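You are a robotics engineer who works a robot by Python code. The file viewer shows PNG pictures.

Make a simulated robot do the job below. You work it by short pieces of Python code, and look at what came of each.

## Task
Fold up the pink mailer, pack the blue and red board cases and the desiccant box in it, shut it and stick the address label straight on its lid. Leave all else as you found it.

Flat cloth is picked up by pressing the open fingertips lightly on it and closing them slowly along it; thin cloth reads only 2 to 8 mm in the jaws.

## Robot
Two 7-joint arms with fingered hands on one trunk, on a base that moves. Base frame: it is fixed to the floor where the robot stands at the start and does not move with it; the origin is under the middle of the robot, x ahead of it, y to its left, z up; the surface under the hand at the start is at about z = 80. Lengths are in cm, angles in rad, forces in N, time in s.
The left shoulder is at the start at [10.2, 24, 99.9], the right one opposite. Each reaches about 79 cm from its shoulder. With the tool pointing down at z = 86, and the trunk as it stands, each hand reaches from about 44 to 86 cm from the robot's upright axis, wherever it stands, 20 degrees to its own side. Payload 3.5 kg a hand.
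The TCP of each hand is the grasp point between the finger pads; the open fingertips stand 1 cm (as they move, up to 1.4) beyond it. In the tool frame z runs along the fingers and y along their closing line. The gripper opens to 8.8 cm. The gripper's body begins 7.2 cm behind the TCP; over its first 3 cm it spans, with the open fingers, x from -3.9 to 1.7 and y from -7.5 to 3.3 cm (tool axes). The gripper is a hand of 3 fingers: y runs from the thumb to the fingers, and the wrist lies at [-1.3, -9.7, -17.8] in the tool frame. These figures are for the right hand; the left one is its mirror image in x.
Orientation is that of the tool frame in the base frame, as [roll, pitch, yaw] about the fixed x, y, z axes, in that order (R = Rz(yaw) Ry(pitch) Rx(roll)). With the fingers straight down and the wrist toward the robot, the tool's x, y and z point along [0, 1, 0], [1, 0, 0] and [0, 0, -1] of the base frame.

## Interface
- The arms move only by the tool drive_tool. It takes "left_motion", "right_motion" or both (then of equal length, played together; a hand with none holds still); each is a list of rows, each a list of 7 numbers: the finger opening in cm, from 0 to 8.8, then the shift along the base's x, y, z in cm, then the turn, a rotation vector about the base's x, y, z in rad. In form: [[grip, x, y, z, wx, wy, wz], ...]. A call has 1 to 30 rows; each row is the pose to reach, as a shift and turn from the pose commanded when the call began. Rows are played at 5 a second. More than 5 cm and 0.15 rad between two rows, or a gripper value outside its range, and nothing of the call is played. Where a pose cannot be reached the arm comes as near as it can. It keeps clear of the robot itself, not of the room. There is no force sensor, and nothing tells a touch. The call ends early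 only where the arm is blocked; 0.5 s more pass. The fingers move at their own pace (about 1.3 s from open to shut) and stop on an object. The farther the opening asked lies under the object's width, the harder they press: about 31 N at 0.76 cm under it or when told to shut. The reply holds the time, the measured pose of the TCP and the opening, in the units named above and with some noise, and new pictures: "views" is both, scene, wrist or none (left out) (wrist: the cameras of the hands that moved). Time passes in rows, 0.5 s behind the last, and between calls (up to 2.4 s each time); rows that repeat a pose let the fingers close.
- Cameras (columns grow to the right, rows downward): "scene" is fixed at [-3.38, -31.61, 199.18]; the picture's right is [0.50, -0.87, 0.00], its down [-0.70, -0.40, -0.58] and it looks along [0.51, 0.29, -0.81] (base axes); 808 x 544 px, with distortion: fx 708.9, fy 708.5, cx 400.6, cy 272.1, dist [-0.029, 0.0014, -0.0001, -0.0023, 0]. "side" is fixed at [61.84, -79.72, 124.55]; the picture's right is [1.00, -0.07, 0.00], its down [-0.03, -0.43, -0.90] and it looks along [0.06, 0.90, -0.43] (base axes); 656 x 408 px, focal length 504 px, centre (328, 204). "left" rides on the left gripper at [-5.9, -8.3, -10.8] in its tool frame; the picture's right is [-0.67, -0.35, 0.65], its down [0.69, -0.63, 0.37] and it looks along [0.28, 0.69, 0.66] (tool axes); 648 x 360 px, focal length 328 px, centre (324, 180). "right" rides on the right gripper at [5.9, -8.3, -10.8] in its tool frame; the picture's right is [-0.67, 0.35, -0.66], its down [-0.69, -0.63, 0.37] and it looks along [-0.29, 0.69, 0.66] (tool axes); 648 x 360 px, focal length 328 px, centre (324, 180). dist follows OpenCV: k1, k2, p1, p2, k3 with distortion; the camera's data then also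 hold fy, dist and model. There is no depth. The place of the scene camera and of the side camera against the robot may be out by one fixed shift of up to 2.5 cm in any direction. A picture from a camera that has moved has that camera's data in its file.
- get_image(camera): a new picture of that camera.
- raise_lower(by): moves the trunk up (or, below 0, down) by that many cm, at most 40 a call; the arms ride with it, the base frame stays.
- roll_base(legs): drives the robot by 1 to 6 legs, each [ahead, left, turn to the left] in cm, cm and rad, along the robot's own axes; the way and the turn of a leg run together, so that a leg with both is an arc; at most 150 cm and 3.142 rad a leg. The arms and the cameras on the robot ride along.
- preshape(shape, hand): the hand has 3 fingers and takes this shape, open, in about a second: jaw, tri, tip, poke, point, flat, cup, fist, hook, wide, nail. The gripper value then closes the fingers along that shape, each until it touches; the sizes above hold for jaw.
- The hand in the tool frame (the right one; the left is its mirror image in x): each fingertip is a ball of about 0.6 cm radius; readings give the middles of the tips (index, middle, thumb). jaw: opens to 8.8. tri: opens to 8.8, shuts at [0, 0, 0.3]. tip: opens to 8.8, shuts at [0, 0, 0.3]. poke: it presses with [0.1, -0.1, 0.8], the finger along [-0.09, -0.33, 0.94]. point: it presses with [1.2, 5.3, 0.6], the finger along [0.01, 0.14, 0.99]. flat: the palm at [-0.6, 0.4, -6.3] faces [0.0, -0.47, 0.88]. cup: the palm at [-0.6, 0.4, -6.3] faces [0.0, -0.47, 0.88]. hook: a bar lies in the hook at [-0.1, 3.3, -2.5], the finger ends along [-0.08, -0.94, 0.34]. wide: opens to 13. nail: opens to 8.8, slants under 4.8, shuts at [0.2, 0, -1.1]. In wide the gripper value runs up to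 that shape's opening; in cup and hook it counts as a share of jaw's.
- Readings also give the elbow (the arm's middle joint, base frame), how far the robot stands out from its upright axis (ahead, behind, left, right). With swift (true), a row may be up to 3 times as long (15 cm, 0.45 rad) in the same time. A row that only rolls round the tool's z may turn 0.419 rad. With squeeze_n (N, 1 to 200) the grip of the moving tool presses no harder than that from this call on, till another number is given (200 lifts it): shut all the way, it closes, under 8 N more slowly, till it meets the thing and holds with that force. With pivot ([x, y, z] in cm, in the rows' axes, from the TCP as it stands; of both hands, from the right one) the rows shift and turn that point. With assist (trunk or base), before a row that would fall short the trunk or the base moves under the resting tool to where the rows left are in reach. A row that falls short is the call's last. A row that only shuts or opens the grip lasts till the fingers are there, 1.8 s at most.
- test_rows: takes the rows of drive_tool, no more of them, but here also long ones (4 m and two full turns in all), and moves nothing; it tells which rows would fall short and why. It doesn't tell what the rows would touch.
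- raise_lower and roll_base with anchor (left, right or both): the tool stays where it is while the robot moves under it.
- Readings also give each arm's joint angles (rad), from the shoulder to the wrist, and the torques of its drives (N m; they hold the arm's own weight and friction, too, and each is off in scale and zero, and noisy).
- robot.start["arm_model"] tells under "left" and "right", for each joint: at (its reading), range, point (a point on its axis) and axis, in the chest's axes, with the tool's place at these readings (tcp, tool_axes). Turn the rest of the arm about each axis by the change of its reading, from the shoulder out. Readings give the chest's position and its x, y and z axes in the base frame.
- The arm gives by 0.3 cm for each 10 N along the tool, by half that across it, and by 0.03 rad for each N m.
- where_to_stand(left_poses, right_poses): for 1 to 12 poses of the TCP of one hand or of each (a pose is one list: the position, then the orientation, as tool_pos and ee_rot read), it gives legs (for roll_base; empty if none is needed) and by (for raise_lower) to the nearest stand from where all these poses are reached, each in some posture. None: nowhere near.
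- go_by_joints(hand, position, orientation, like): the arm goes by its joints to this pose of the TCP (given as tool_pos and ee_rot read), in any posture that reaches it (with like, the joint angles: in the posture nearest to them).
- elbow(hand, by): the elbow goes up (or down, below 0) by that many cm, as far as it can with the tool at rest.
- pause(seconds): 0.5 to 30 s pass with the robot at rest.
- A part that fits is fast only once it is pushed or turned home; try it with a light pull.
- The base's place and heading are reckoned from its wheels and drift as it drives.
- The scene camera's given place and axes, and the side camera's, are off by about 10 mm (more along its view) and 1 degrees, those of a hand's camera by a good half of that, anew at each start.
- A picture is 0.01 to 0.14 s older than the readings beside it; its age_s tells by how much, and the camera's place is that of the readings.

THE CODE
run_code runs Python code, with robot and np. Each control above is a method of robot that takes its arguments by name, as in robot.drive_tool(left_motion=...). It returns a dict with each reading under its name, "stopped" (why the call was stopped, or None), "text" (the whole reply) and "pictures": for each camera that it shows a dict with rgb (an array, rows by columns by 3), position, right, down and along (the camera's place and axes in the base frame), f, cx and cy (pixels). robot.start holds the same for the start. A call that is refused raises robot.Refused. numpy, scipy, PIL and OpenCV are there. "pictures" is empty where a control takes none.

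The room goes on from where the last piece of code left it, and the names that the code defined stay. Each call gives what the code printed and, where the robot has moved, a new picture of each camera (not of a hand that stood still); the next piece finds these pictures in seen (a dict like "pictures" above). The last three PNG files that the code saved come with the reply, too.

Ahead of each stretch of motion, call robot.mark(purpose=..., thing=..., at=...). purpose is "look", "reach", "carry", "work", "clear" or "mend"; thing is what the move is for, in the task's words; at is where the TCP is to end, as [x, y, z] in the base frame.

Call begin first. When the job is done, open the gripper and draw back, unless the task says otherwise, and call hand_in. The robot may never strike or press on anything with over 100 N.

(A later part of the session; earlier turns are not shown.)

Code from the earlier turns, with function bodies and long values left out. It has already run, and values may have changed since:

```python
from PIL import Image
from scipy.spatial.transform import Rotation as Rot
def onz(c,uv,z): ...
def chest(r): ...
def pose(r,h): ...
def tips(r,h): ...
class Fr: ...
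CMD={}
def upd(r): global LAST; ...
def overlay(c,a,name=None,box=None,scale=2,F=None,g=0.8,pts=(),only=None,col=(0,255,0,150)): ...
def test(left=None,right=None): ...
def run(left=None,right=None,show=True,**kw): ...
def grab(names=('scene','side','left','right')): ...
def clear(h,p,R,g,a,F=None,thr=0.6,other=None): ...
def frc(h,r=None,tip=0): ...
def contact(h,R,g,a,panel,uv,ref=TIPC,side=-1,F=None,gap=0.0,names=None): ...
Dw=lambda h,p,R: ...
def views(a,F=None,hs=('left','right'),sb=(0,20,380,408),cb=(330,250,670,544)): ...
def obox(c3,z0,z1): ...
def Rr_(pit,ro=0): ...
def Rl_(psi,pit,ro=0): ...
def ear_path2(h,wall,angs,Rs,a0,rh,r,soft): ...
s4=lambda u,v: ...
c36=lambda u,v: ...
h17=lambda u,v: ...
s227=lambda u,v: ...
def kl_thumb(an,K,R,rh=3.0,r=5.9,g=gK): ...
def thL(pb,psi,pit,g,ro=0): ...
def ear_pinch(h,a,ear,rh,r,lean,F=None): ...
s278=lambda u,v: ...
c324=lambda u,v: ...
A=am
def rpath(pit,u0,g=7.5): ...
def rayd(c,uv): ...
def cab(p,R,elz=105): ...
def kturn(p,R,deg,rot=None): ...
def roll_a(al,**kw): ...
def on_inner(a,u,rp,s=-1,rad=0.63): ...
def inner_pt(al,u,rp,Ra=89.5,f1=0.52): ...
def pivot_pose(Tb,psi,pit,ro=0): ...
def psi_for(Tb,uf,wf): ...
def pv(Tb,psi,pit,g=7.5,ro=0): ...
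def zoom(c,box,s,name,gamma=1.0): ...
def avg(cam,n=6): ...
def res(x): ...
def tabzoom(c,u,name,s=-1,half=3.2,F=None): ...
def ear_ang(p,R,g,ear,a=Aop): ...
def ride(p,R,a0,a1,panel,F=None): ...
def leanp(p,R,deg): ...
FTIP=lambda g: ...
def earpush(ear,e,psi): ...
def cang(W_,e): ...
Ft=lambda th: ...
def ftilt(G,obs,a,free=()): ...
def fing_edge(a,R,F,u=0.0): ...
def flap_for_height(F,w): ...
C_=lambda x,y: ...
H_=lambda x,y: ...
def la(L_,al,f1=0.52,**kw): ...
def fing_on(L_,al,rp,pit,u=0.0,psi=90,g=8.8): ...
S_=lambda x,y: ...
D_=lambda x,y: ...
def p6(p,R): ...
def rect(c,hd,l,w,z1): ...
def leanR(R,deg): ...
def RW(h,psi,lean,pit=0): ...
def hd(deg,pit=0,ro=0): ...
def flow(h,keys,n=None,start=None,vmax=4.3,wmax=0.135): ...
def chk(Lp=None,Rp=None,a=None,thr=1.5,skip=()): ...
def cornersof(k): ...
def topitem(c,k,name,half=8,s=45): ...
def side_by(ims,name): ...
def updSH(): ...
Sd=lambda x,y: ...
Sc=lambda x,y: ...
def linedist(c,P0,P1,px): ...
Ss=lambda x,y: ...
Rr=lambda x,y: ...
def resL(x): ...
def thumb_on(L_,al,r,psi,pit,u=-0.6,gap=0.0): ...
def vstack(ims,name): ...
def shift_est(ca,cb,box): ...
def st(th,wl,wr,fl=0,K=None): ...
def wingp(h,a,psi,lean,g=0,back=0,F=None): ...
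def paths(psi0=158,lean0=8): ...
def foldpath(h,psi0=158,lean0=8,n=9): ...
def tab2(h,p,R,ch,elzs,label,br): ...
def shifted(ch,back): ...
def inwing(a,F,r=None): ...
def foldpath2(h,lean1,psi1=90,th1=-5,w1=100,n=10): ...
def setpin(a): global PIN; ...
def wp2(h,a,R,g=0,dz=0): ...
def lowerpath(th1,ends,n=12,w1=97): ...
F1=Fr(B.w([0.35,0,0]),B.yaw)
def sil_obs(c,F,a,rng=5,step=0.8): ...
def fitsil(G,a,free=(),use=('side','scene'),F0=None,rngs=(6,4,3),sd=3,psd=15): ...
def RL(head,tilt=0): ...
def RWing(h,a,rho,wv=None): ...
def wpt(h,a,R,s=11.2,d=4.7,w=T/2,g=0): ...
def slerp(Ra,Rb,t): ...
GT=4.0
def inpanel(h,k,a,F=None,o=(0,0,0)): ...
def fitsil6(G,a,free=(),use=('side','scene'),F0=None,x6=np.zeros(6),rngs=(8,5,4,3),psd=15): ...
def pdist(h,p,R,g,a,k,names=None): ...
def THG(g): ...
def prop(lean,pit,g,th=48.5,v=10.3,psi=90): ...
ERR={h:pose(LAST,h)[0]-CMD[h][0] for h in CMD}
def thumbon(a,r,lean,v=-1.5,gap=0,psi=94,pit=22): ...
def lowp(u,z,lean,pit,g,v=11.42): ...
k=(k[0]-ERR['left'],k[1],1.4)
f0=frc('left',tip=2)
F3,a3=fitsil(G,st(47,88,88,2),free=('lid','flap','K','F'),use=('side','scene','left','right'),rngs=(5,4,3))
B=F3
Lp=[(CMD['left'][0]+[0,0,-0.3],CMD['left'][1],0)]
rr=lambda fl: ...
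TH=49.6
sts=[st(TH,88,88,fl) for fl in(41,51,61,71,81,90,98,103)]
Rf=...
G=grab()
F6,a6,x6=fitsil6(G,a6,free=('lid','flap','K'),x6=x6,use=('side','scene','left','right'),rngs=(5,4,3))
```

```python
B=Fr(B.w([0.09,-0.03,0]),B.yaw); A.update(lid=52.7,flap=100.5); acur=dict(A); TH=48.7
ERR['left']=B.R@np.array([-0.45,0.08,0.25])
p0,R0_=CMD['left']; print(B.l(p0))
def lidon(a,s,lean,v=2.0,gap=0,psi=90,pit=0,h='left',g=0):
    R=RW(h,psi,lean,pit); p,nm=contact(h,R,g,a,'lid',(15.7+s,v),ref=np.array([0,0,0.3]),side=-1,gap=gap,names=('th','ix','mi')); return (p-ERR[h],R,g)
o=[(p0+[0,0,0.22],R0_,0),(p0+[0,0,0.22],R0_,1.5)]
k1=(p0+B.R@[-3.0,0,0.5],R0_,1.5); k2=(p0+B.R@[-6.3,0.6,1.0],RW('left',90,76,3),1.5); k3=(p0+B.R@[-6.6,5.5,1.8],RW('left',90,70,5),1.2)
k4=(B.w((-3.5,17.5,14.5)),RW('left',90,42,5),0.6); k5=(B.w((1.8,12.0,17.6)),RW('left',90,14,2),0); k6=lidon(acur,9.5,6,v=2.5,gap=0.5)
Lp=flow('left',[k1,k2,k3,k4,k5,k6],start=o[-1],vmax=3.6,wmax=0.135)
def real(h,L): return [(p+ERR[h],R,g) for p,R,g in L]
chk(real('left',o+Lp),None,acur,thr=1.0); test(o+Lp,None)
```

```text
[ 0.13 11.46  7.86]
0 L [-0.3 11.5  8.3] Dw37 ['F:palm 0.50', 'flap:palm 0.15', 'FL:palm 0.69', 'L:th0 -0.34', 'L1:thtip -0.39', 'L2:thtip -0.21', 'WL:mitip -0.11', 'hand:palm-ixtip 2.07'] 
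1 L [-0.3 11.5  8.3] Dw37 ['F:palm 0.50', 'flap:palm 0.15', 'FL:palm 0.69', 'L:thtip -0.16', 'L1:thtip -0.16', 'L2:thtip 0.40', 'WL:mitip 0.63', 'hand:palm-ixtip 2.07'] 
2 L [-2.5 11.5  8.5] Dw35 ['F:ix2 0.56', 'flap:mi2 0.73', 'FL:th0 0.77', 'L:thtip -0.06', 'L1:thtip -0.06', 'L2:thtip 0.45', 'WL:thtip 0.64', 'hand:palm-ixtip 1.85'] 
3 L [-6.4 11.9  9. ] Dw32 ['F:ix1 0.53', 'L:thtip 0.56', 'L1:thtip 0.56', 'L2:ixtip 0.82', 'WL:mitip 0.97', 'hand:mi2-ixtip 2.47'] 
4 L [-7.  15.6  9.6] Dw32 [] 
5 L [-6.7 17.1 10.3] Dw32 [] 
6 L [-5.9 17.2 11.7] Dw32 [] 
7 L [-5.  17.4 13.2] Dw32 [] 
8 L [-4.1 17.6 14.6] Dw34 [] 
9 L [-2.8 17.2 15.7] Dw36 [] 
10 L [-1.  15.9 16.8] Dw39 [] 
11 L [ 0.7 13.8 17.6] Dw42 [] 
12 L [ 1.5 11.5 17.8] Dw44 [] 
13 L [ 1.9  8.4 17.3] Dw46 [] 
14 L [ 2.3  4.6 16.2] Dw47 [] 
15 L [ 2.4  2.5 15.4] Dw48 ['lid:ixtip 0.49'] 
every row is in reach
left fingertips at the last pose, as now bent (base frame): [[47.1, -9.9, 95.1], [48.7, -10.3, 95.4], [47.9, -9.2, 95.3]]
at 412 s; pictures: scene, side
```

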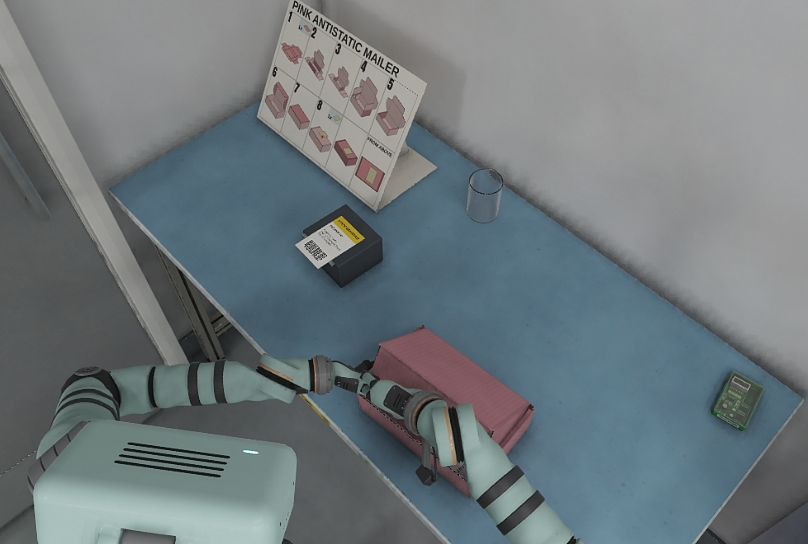

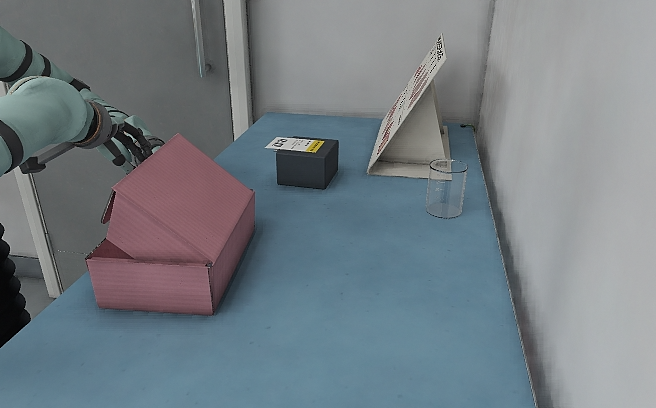

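```python
robot.mark(purpose='clear',thing='left wing of the mailer lid',at=[float(x) for x in o[-1][0]])
pr=(CMD['right'][0]+B.R@[0.1,0,0.1],CMD['right'][1],GT)
r=run(o,[pr,pr])
G=grab()
F6,a6,x6=fitsil6(G,acur,free=('lid','flap'))
F6,a6,x6=fitsil6(G,{**a6,'flap':99},free=('lid','flap','K'),x6=x6,use=('side','scene','left','right'),rngs=(5,4,3),psd=3)
views(a6,F6); print(inpanel('right','flap',a6,F6,(31.4,0,0))); inwing(a6,F6); print(frc('right',tip=2),frc('left',tip=2))
```

```text
NOTE ["left joints allow a turn about the tool's z of: [1.571, -2.269]", "right joints allow a turn about the tool's z of: [0.524, -3.142]"]
t 414.0 stopped None
left jaw tcp [-0.18 11.56  8.25] err(B) [-0.3   0.1   0.17] rot [ 0.05 -0.04  0.54] open 1.78
   tips [[0.08, 10.25, 7.68], [0.28, 10.11, 9.06], [0.11, 13.24, 8.18]] tool [[-0.51, 1.29, 0.41], [0.89, 1.44, 0.32], [-0.01, -1.69, 0.25]]
   q [0.298, 0.88, -0.6, 1.979, 0.335, -0.182, -0.874] tau [6.25, 6.14, 4.65, 3.47, 0.13, 0.31, 0.08] elb [13.23, 34.62, 95.99]
right wide tcp [-7.7   5.84 14.36] err(B) [-0.45  0.03  0.33] rot [ 0.06 -0.18 -0.29] open 3.83
   tips [[-8.65, 8.23, 14.46], [-7.42, 8.5, 15.26], [-6.73, 3.49, 13.42]] tool [[0.49, 2.49, 0.43], [-0.99, 2.62, 0.34], [-0.13, -2.69, 0.31]]
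   q [1.126, 0.538, -1.033, 1.836, -2.208, 0.82, 2.36] tau [11.48, 2.81, 6.09, 1.03, -0.15, -0.29, -0.04] elb [20.03, -44.86, 103.74]
n 406 rms 0.63 [ 1.46  0.36 -0.04 -0.14 -0.67  2.65] {'lid': 52.1, 'flap': 96.2} theta 48.1
n 475 rms 0.61 [ 1.45  0.38 -0.1  -0.33 -0.93  2.63] {'lid': 52.6, 'flap': 95.9, 'K': 85.3} theta 47.9
[[6.64, 8.21, -3.11], [5.27, 8.42, -2.56], [6.54, 3.4, -1.1]]
left [[7.11, 6.18, 1.73], [7.88, 5.01, 1.85], [7.33, 5.79, -1.26]]
right [[18.21, -6.25, 19.83], [17.8, -4.83, 19.99], [16.21, -6.11, 15.01]]
[-0.9   0.67  1.32] [ 1.52 -6.52 -8.82]
at 414 s; pictures: scene, left, side, s.png, c.png, h.png
```

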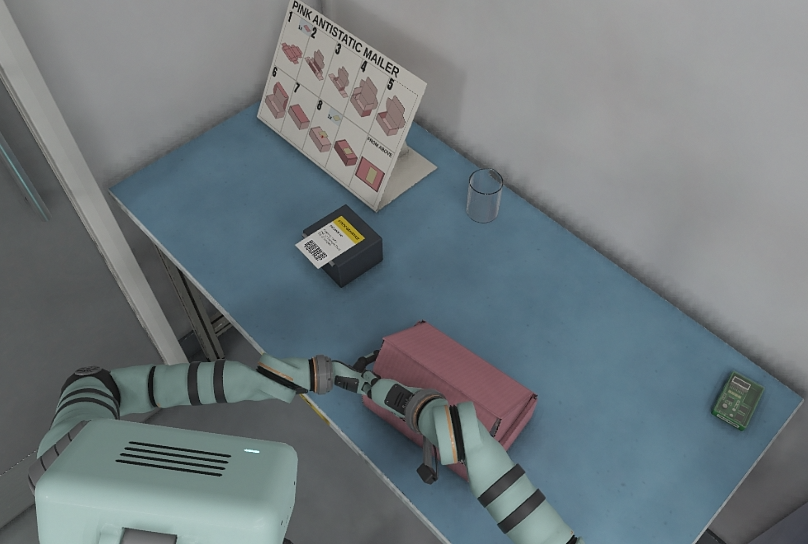

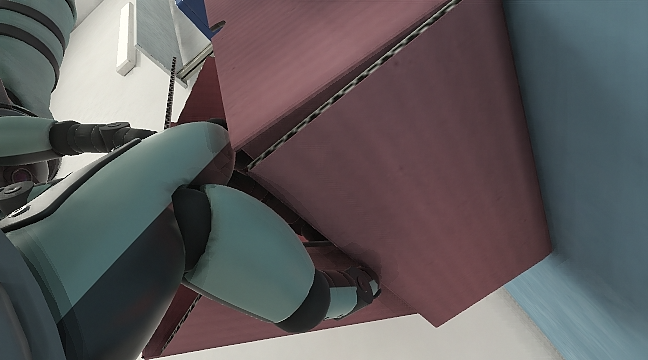

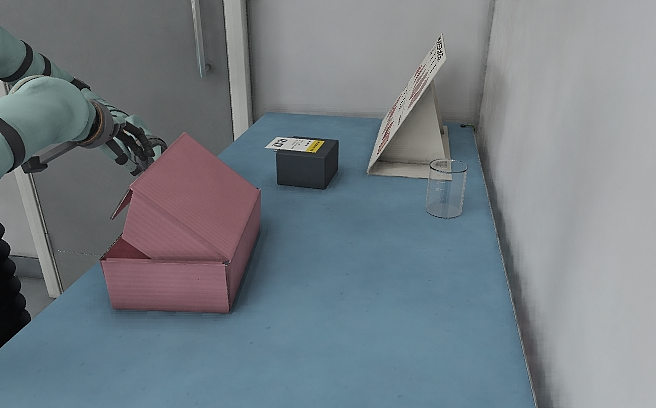

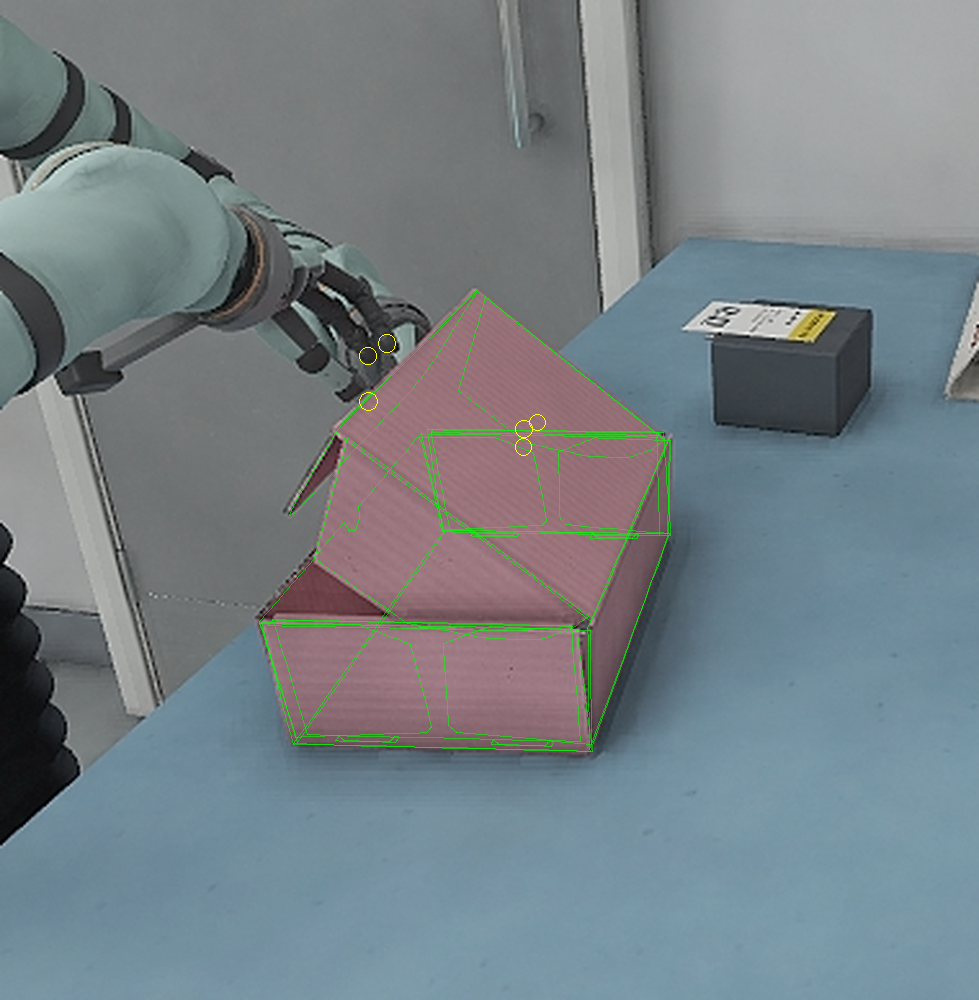

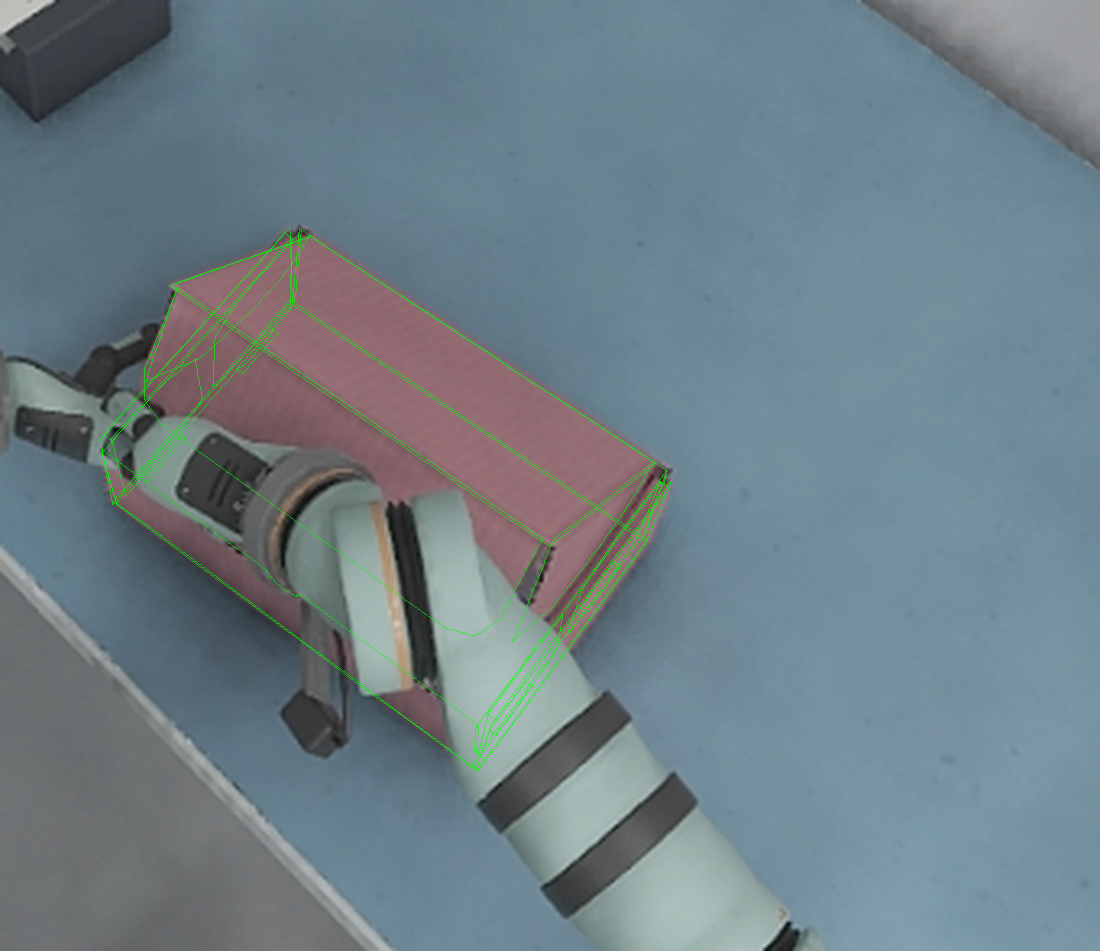

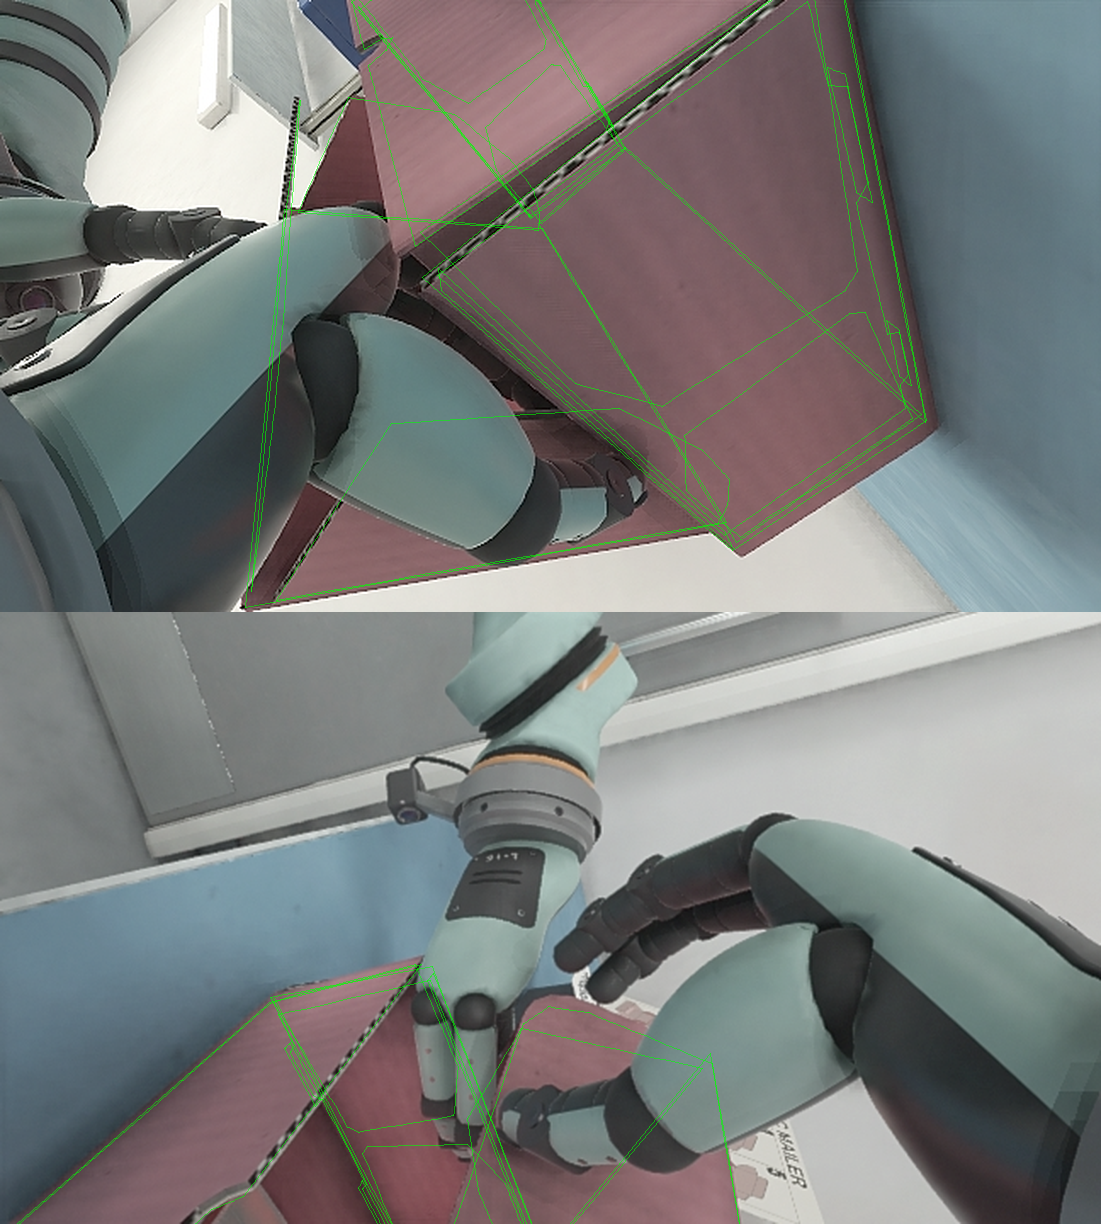

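```python
B=Fr(B.w([1.45,0.38,0]),B.yaw+np.radians(2.63)); A.update(lid=52.1,flap=94); acur=dict(A); TH=48.1
ERR['left']=B.R@np.array([-0.38,0.1,0.2]); ERR['right']=B.R@np.array([-0.45,0.05,0.32])
p0,R0_=CMD['left']; print(B.l(p0),B.l(tips(LAST,'left')))
L1=[(p0+B.R@[-1.2,0.15,0.35],R0_,1.5),(p0+B.R@[-3.4,0.2,0.65],R0_,1.5),(p0+B.R@[-5.4,0.5,0.95],RW('left',90,76,2),1.5),(p0+B.R@[-5.9,2.6,1.3],RW('left',90,73,4),1.4)]
k3=(p0+B.R@[-5.8,5.6,2.2],RW('left',90,66,5),1.2)
k4=(B.w((-3.5,17.2,14.5)),RW('left',90,42,5),0.6); k5=(B.w((1.8,11.5,17.4)),RW('left',90,14,2),0); k6=lidon(acur,9.5,6,v=2.5,gap=0.6)
Lp=L1+flow('left',[k3,k4,k5,k6],start=L1[-1],vmax=4.0,wmax=0.14)
chk(real('left',Lp),None,acur,thr=1.0); test(Lp,None)
robot.mark(purpose='reach',thing='lid of the pink mailer',at=[float(x) for x in Lp[-1][0]])
r=run(Lp,None)
G=grab()
F3,a3=fitsil(G,acur,free=('lid','flap','K'),use=('side','scene','left','right'),rngs=(7,5,4,3),psd=4)
views(a3,F3); print(inpanel('right','flap',a3,F3,(31.4,0,0)),inpanel('left','lid',a3,F3,(15.7,0,0))); print(frc('right',tip=2),frc('left',tip=0))
```

```text
[-0.81 11.13  8.08] [[-0.92  9.93  7.68]
 [-0.72  9.77  9.06]
 [-0.75 12.91  8.18]]
0 L [-2.4 11.4  8.6] Dw36 ['F:ix2 0.65', 'FL:th0 0.84', 'L:thtip -0.04', 'L1:thtip -0.04', 'L2:thtip 0.39', 'WL:thtip 0.50', 'hand:palm-ixtip 1.77'] 
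1 L [-4.6 11.4  8.9] Dw34 ['F:ix2 0.72', 'FL:thtip 0.76', 'L:thtip 0.25', 'L1:thtip 0.25', 'L2:thtip 0.63', 'WL:thtip 0.86', 'hand:mi2-ixtip 2.09'] 
2 L [-6.6 11.7  9.2] Dw32 ['F:ix1 0.70', 'L:thtip 0.65', 'L1:thtip 0.65', 'hand:mi2-ixtip 2.08'] 
3 L [-7.1 13.8  9.6] Dw32 ['FL:ixtip 0.94', 'L:ixtip 0.47', 'L1:ixtip 0.47', 'L2:ixtip 0.69'] 
4 L [-7.1 16.3 10.1] Dw31 [] 
5 L [-6.5 16.9 11.4] Dw31 [] 
6 L [-5.5 17.1 12.8] Dw32 [] 
7 L [-4.3 17.2 14.2] Dw33 [] 
8 L [-3.1 17.2 15.3] Dw36 [] 
9 L [-1.3 16.  16.4] Dw38 [] 
10 L [ 0.4 14.1 17.2] Dw42 [] 
11 L [ 1.4 11.8 17.6] Dw44 [] 
12 L [ 1.8  8.7 17.3] Dw46 [] 
13 L [ 2.3  4.7 16.2] Dw48 ['lid:ixtip 0.94'] 
14 L [ 2.5  2.5 15.6] Dw49 ['lid:ixtip 0.59'] 
every row is in reach
left fingertips at the last pose, as now bent (base frame): [[48.5, -10.7, 95.2], [49.8, -10.9, 95.5], [49.4, -7.7, 95.5]]
NOTE ["left joints allow a turn about the tool's z of: [2.094, -0.524]"]
t 417.7 stopped None
left jaw tcp [ 2.48  2.55 15.72] err(B) [-0.45  0.15  0.37] rot [ 0.32 -0.02 -0.09] open 0.0
   tips [[1.96, 2.71, 15.44], [3.51, 2.52, 15.67], [2.65, 2.17, 15.76]] tool [[-0.55, -0.16, 0.23], [1.02, 0.03, 0.16], [0.18, 0.38, -0.02]]
   q [1.515, 0.881, -1.36, 1.435, 2.29, -1.054, -0.595] tau [14.11, 5.06, 6.96, 0.07, 0.21, 0.38, -0.01] elb [32.53, 22.96, 117.96]
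right wide tcp [-8.82  5.85 14.26] err(B) [-0.37  0.03  0.23] rot [ 0.03  0.04 -0.29] open 4.01
   tips [[-9.66, 8.28, 14.36], [-8.41, 8.5, 15.16], [-8.03, 3.28, 13.25]] tool [[0.49, 2.49, 0.43], [-0.99, 2.62, 0.34], [-0.02, -2.86, 0.27]]
   q [1.127, 0.539, -1.044, 1.834, -2.203, 0.806, 2.365] tau [11.96, 2.6, 6.39, 1.46, 0.09, -0.44, -0.03] elb [20.14, -44.78, 103.99]
n 61 rms 2.31 vs B [-0.11  0.73  0.  ] -4.56 {'lid': 50.4, 'flap': 90.6, 'K': 88.0} theta 48.4
[[7.24, 6.77, -2.48], [5.84, 7.08, -2.07], [6.76, 1.92, -0.22]] [[9.91, 2.14, -1.42], [8.89, 2.07, -2.63], [9.57, 1.65, -2.15]]
[ 0.25  0.43 -0.18] [-1.77  0.26  0.77]
at 418 s; pictures: scene, left, side, s.png, c.png, h.png
```

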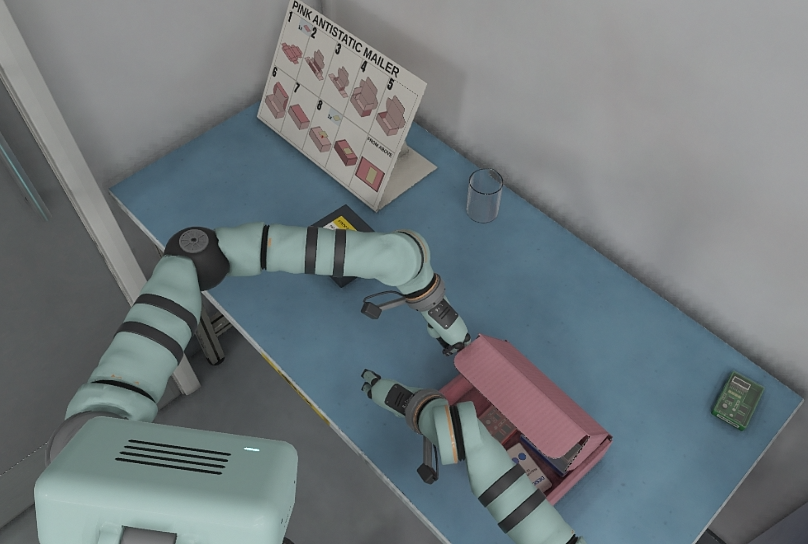

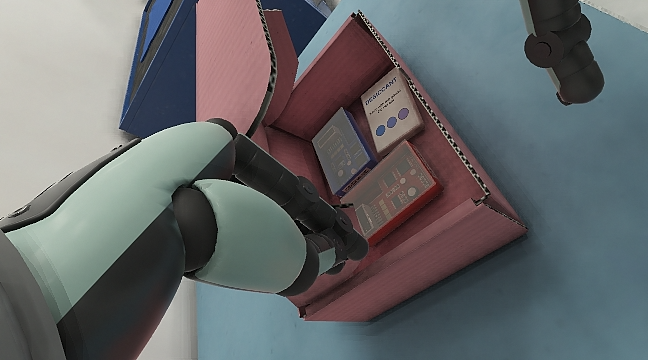

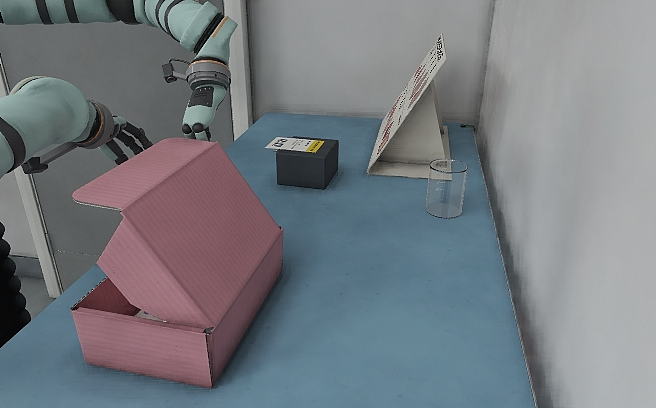

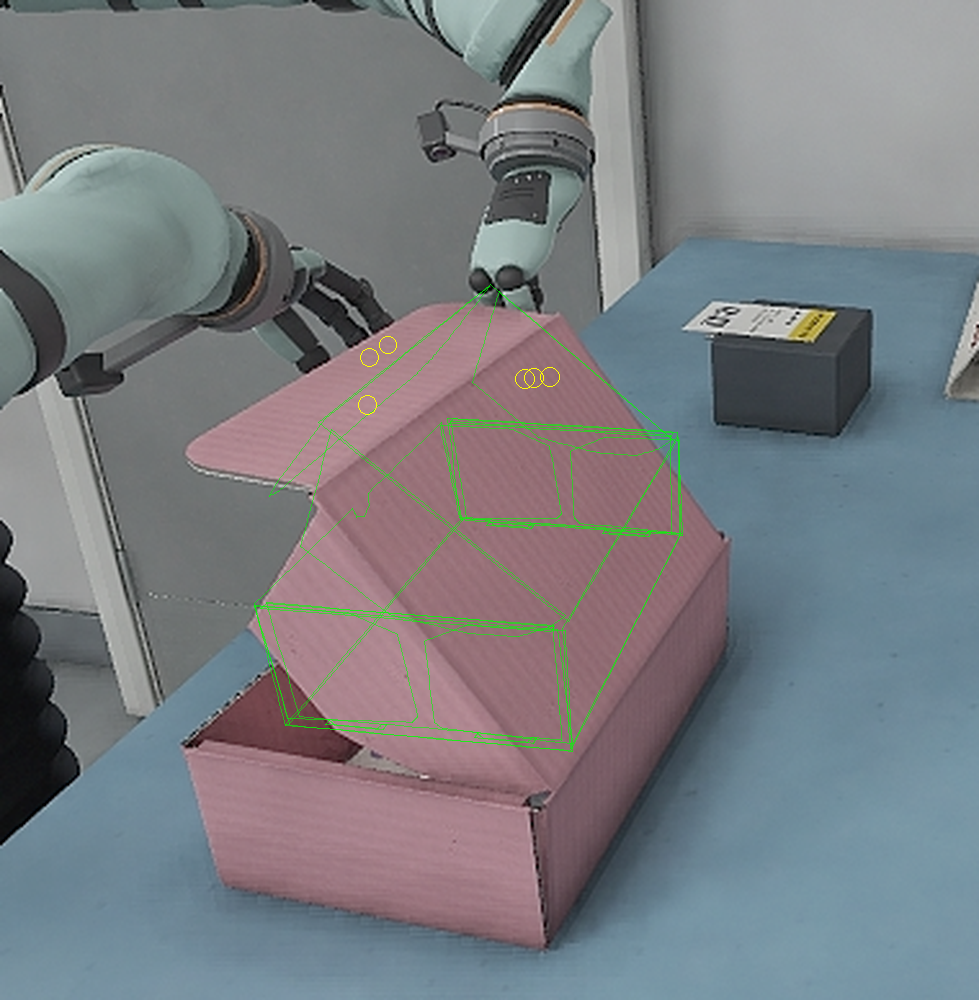

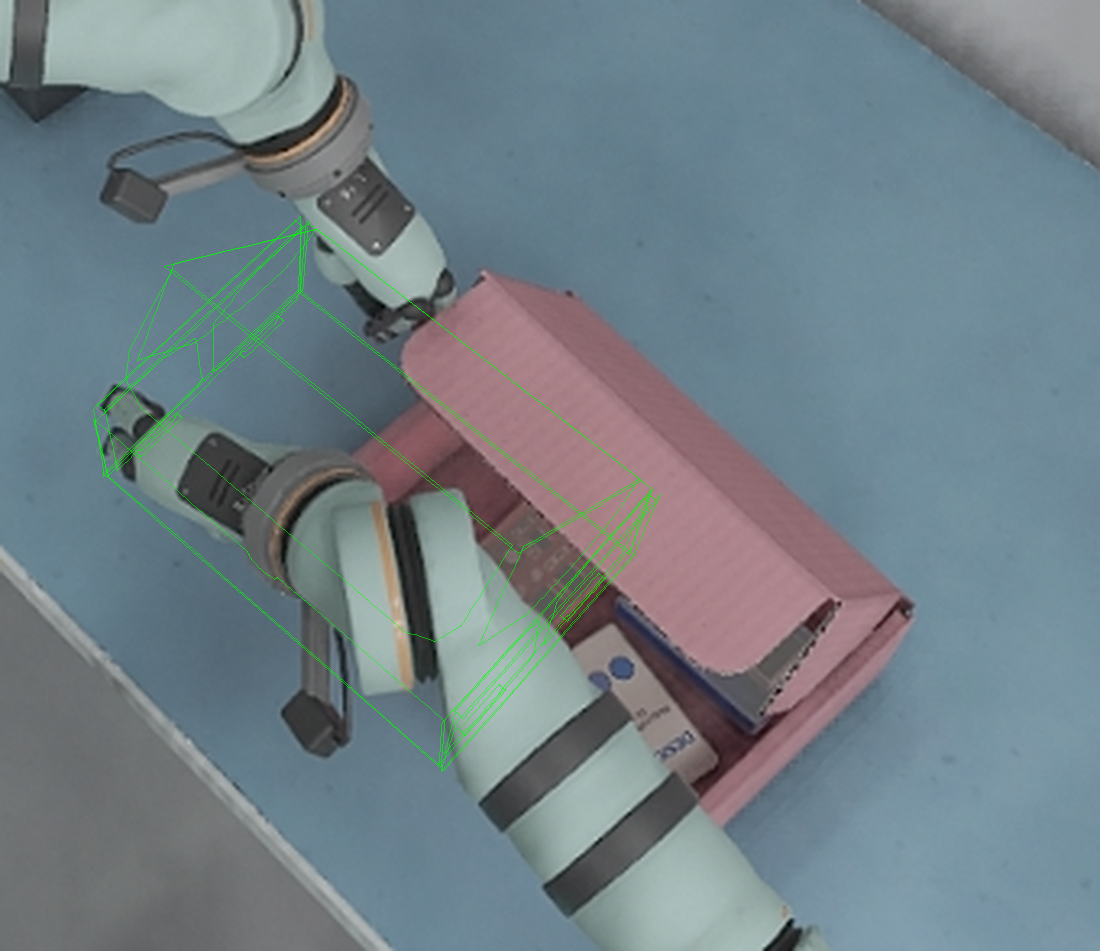

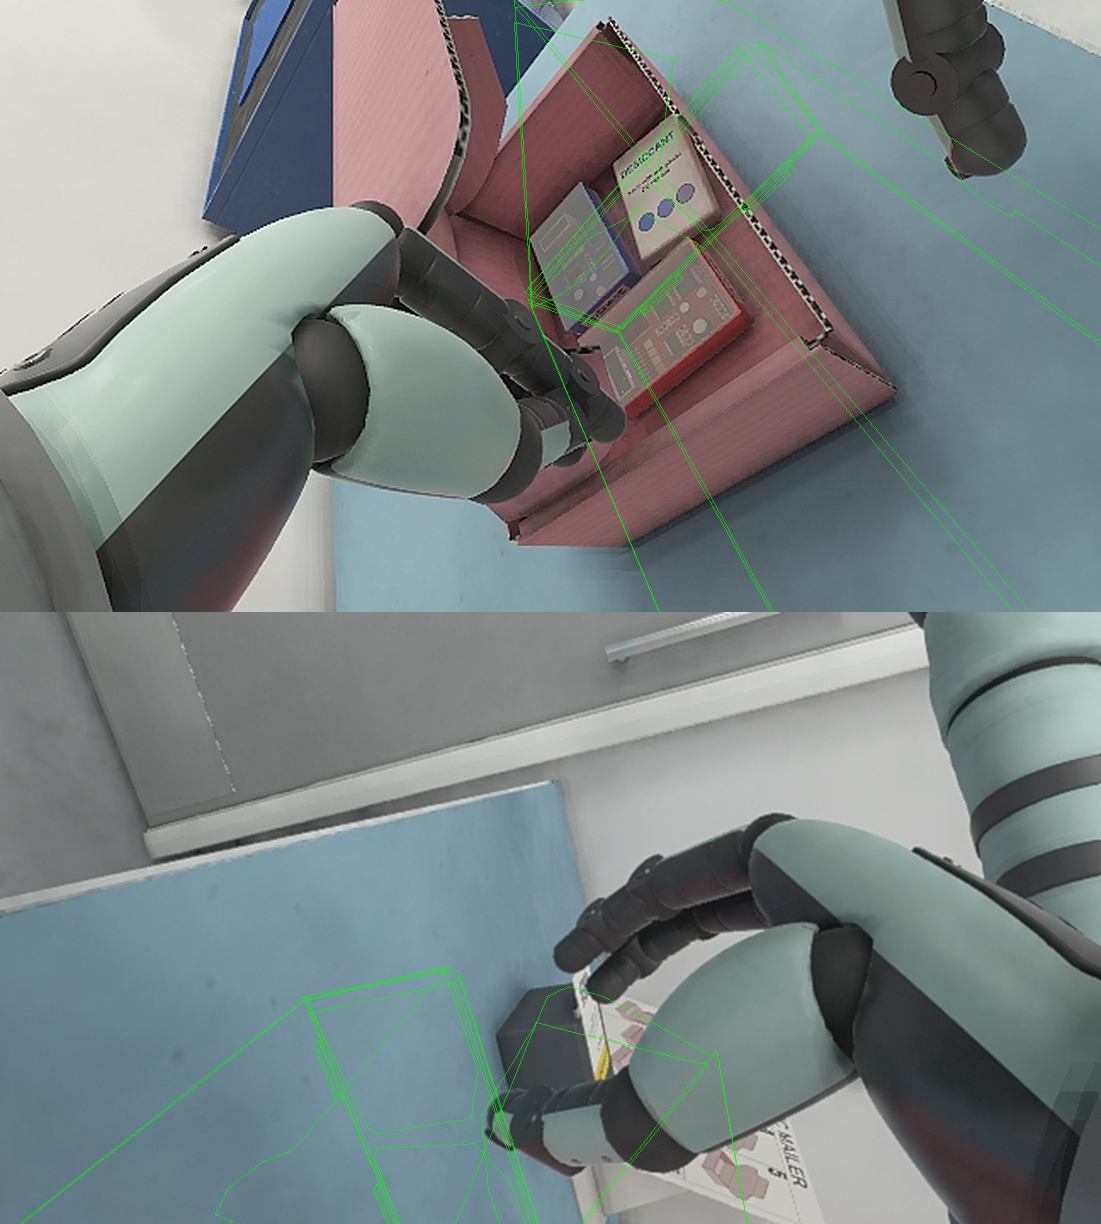

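```python
c=G['side']
Pa=onz(c,(84.5,363),80.05); Pb=onz(c,(212,387),80.05); print(Pa,Pb,np.linalg.norm(Pb-Pa))
yaw=np.arctan2(*(Pb-Pa)[1::-1]); Rz=Rot.from_euler('z',yaw).as_matrix(); o=(Pa+Pb)/2+Rz@[0,12.4,0]; o[2]=B.o[2]
Bprev=B; F1=Fr(o,yaw); print(o,yaw)
F3,a3=fitsil(G,st(33,92,88,50),free=('lid','flap','K','F','WR'),F0=F1,rngs=(9,6,4,3))
F3,a3=fitsil(G,a3,free=('lid','flap','K','F','WR','L','R'),F0=F3,use=('side','scene','left'),rngs=(4,3))
print(F3.o,np.degrees(F3.yaw))
views(a3,F3,hs=('left',),sb=(0,60,380,408),cb=(340,280,680,544)); inwing(a3,F3)
```

```text
[ 36.31 -33.12  80.05] [ 52.01 -38.1   80.05] 16.474807490935483
Traceback (most recent call last):
  File "code267", line 4, in <module>
    Bprev=B; F1=Fr(o,yaw); print(o,yaw)
                ~~^^^^^^^
  File "code9", line 5, in __init__
    def __init__(s,o,yaw): s.o=np.array(o,float); s.yaw=yaw; s.R=Rz(yaw)
                                                                 ~~^^^^^
TypeError: 'numpy.ndarray' object is not callable
at 418 s; pictures: none, as the robot has not moved
```

```python
Rz=lambda a:Rot.from_euler('z',a).as_matrix()
Bprev=B; F1=Fr(o,yaw); print(o,yaw)
F3,a3=fitsil(G,st(33,92,88,50),free=('lid','flap','K','F','WR'),F0=F1,rngs=(9,6,4,3))
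F3,a3=fitsil(G,a3,free=('lid','flap','K','F','WR','L','R'),F0=F3,use=('side','scene','left'),rngs=(4,3))
print(F3.o,np.degrees(F3.yaw))
views(a3,F3,hs=('left',),sb=(0,60,380,408),cb=(340,280,680,544)); inwing(a3,F3)
```

```text
[ 47.91 -23.79  80.11] -0.30688210417376255
n 354 rms 0.66 vs B [  3.62 -12.24   0.  ] -10.95 {'lid': 38.5, 'flap': 51.1, 'K': 85.8, 'F': 86.1, 'WR': 76.9} theta 34.3
n 461 rms 0.62 vs B [  3.6  -12.24   0.  ] -11.03 {'lid': 38.5, 'flap': 51.2, 'K': 85.8, 'F': 86.3, 'WR': 79.0, 'L': 88.5, 'R': 89.0} theta 34.3
[ 48.32 -24.22  80.11] -18.633166958583505
left [[13.74, 6.36, -3.19], [13.06, 4.93, -3.25], [13.57, 5.54, -2.77]]
right [[19.88, -11.53, 31.79], [19.86, -10.05, 31.95], [17.52, -10.96, 26.99]]
at 418 s; pictures: s.png, c.png, h.png
```

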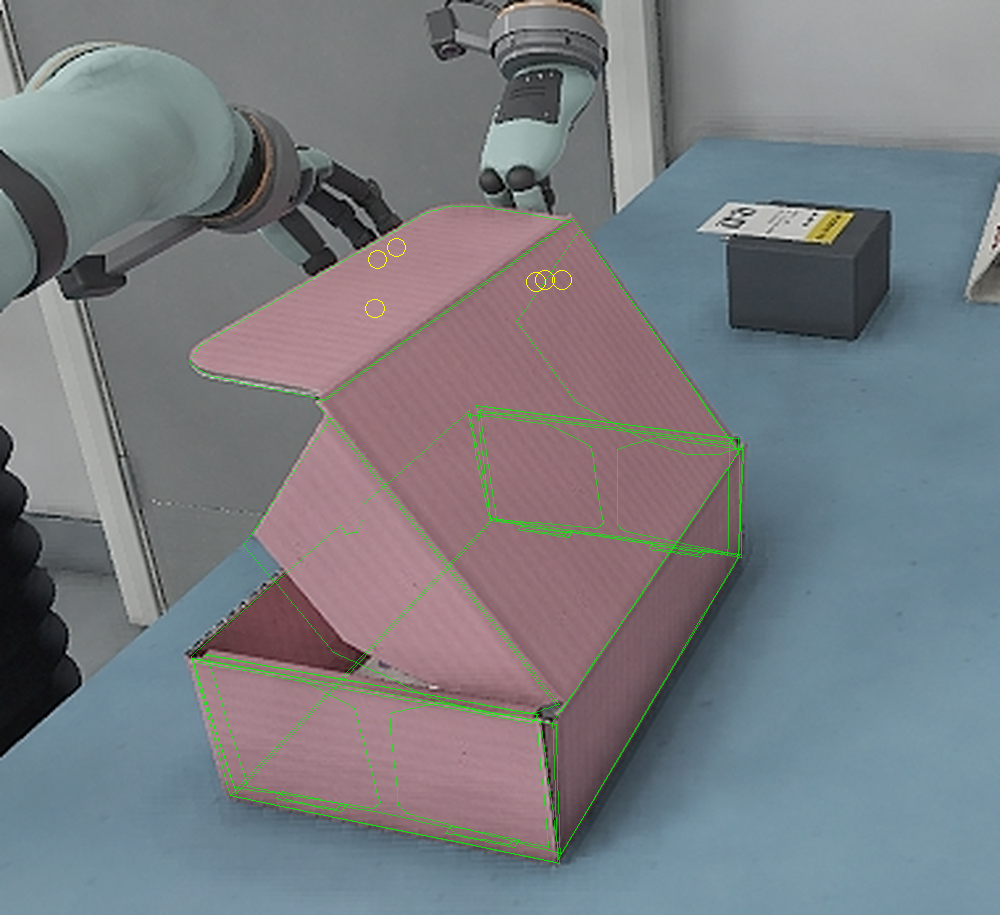

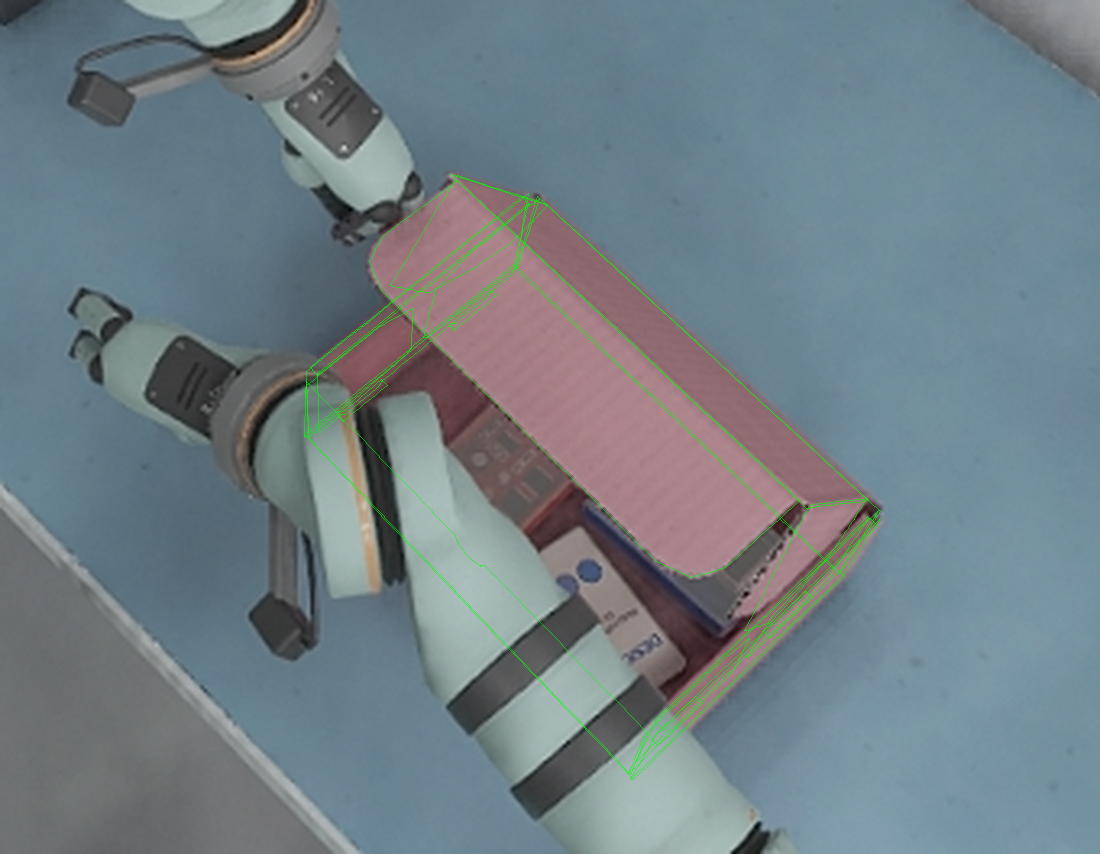

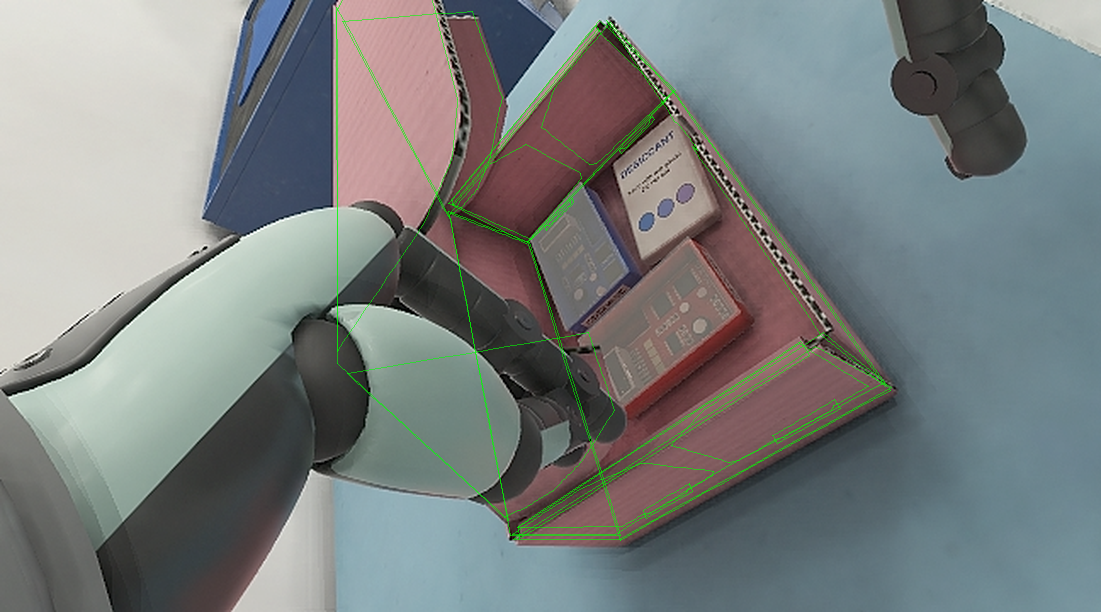

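```python
B=F3; A.update(K=85.8,F=86.2,lid=38.5,flap=51.2,WL=87,WR=86,L=88.7,R=88.7); acur=dict(A)
ims=[overlay(G['side'],None,None,box=(60,230,240,350),scale=6),overlay(G['left'],None,None,box=(250,0,430,120),scale=6),overlay(G['left'],None,None,box=(270,200,450,320),scale=6)]
im=Image.new('RGB',(1080,1440)); im.paste(ims[0],(0,0)); im.paste(ims[1],(0,720)); im.save('z.png'); ims[2].save('z2.png')
print({h:B.l(CMD[h][0]).round(1) for h in CMD},clear('left',*pose(LAST,'left'),0,acur,thr=1.5))
ch=chest(LAST); updSH()
for nm,pt,pit in(('start',(-3,-3,23),18),('mid',(-5,-3,17),30),('tuck',(-5.4,-3,11),43),('press',(-7.5,-3,8.5),10)):
    for ps in(0,15,30):
        p=B.w(pt); R=RW('left',ps,0,pit); tab2('left',p,R,ch,(98,104,110,116),'%s psi%d Dw%.0f'%(nm,ps,Dw('left',p,R)),-1)
for ps,ln,pit in((90,0,40),(100,0,40),(110,0,40),(100,10,40),(110,10,35)):
    p=B.w((-2.5,-13.6,7.6)); R=RW('right',ps,ln,pit); tab2('right',p,R,ch,(96,100,104,108),'pin psi%d ln%d Dw%.0f'%(ps,ln,Dw('right',p,R)),1); print('   cab',[cab(p,R,e) for e in(100,104)])
```

```text
{'left': array([-3.5, 14.2, 15.4]), 'right': array([-15.3,  15.4,  14. ])} ['flap:ix2 -0.35', 'WL:mi1 0.58']
start psi0 Dw44 | 98 [0.39 -1.99 1.21] | 104 [0.82 -2.03 1.66] | 110 [1.01 -1.93 1.87] | 116 [1.12 -1.78 2.01]
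start psi15 Dw42 | 98 [0.64 -1.86 1.01] | 104 [0.88 -1.75 1.35] | 110 [0.98 -1.61 1.53] | 116 [1.04 -1.45 1.68]
start psi30 Dw42 | 98 [0.85 -1.73 0.72] | 104 [1.01 -1.51 0.99] | 110 [1.06 -1.32 1.15] | 116 [1.07 -1.13 1.29]
mid psi0 Dw41 | 98 [0.37 -1.83 1.67] | 104 [0.58 -1.87 1.97] | 110 [0.73 -1.86 2.20] | 116 [0.84 -1.79 2.40]
mid psi15 Dw39 | 98 [0.42 -1.49 1.38] | 104 [0.50 -1.49 1.66] | 110 [0.56 -1.45 1.90] | 116 [0.60 -1.40 2.13]
mid psi30 Dw39 | 98 [0.57 -1.18 1.00] | 104 [0.54 -1.10 1.30] | 110 [0.49 -1.03 1.57] | 116 [0.43 -0.98 1.86]
tuck psi0 Dw43 | 98 [0.04 -1.70 2.01] | 104 [0.28 -1.84 2.33] | 110 [0.51 -1.91 2.62] | 116 [0.72 -1.91 2.89]
tuck psi15 Dw41 | 98 [-0.09 -1.27 1.78] | 104 [0.03 -1.41 2.10] | 110 [0.16 -1.51 2.40] | 116 [0.31 -1.59 2.71]
tuck psi30 Dw41 | 98 [-0.12 -0.81 1.50] | 104 [-0.17 -0.93 1.90] | 110 [-0.16 -1.06 2.25] | 116 [-0.09 -1.20 2.60]
press psi0 Dw44 | 98 [0.70 -1.87 1.73] | 104 [0.87 -1.79 1.96] | 110 [0.98 -1.66 2.13] | 116 [1.06 -1.50 2.28]
press psi15 Dw42 | 98 [0.72 -1.61 1.39] | 104 [0.82 -1.50 1.62] | 110 [0.87 -1.37 1.80] | 116 [0.90 -1.22 1.99]
press psi30 Dw42 | 98 [0.83 -1.39 1.01] | 104 [0.87 -1.23 1.23] | 110 [0.86 -1.08 1.43] | 116 [0.82 -0.92 1.65]
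pin psi90 ln0 Dw52 | 96 [-1.60 1.58 1.21] | 100 [-1.16 1.35 1.16] | 104 [-0.78 1.22 1.04] | 108 [-0.41 1.16 0.85]
   cab [9.1, 9.0]
pin psi100 ln0 Dw54 | 96 [-2.09 2.07 0.91] | 100 [-1.40 1.71 0.97] | 104 [-0.94 1.55 0.88] | 108 [-0.54 1.48 0.72]
   cab [11.4, 10.8]
pin psi110 ln0 Dw57 | 96: - | 100 [-2.05 2.24 0.62] | 104 [-1.23 1.94 0.65] | 108 [-0.65 1.85 0.50]
   cab [15.9, 13.7]
pin psi100 ln10 Dw53 | 96 [-1.86 1.87 0.88] | 100 [-1.33 1.59 0.89] | 104 [-0.93 1.43 0.80] | 108 [-0.57 1.35 0.65]
   cab [10.4, 10.0]
pin psi110 ln10 Dw54 | 96: - | 100 [-1.74 1.91 0.78] | 104 [-1.26 1.68 0.76] | 108 [-0.87 1.55 0.66]
   cab [13.2, 12.2]
at 418 s; pictures: z.png, z2.png
```

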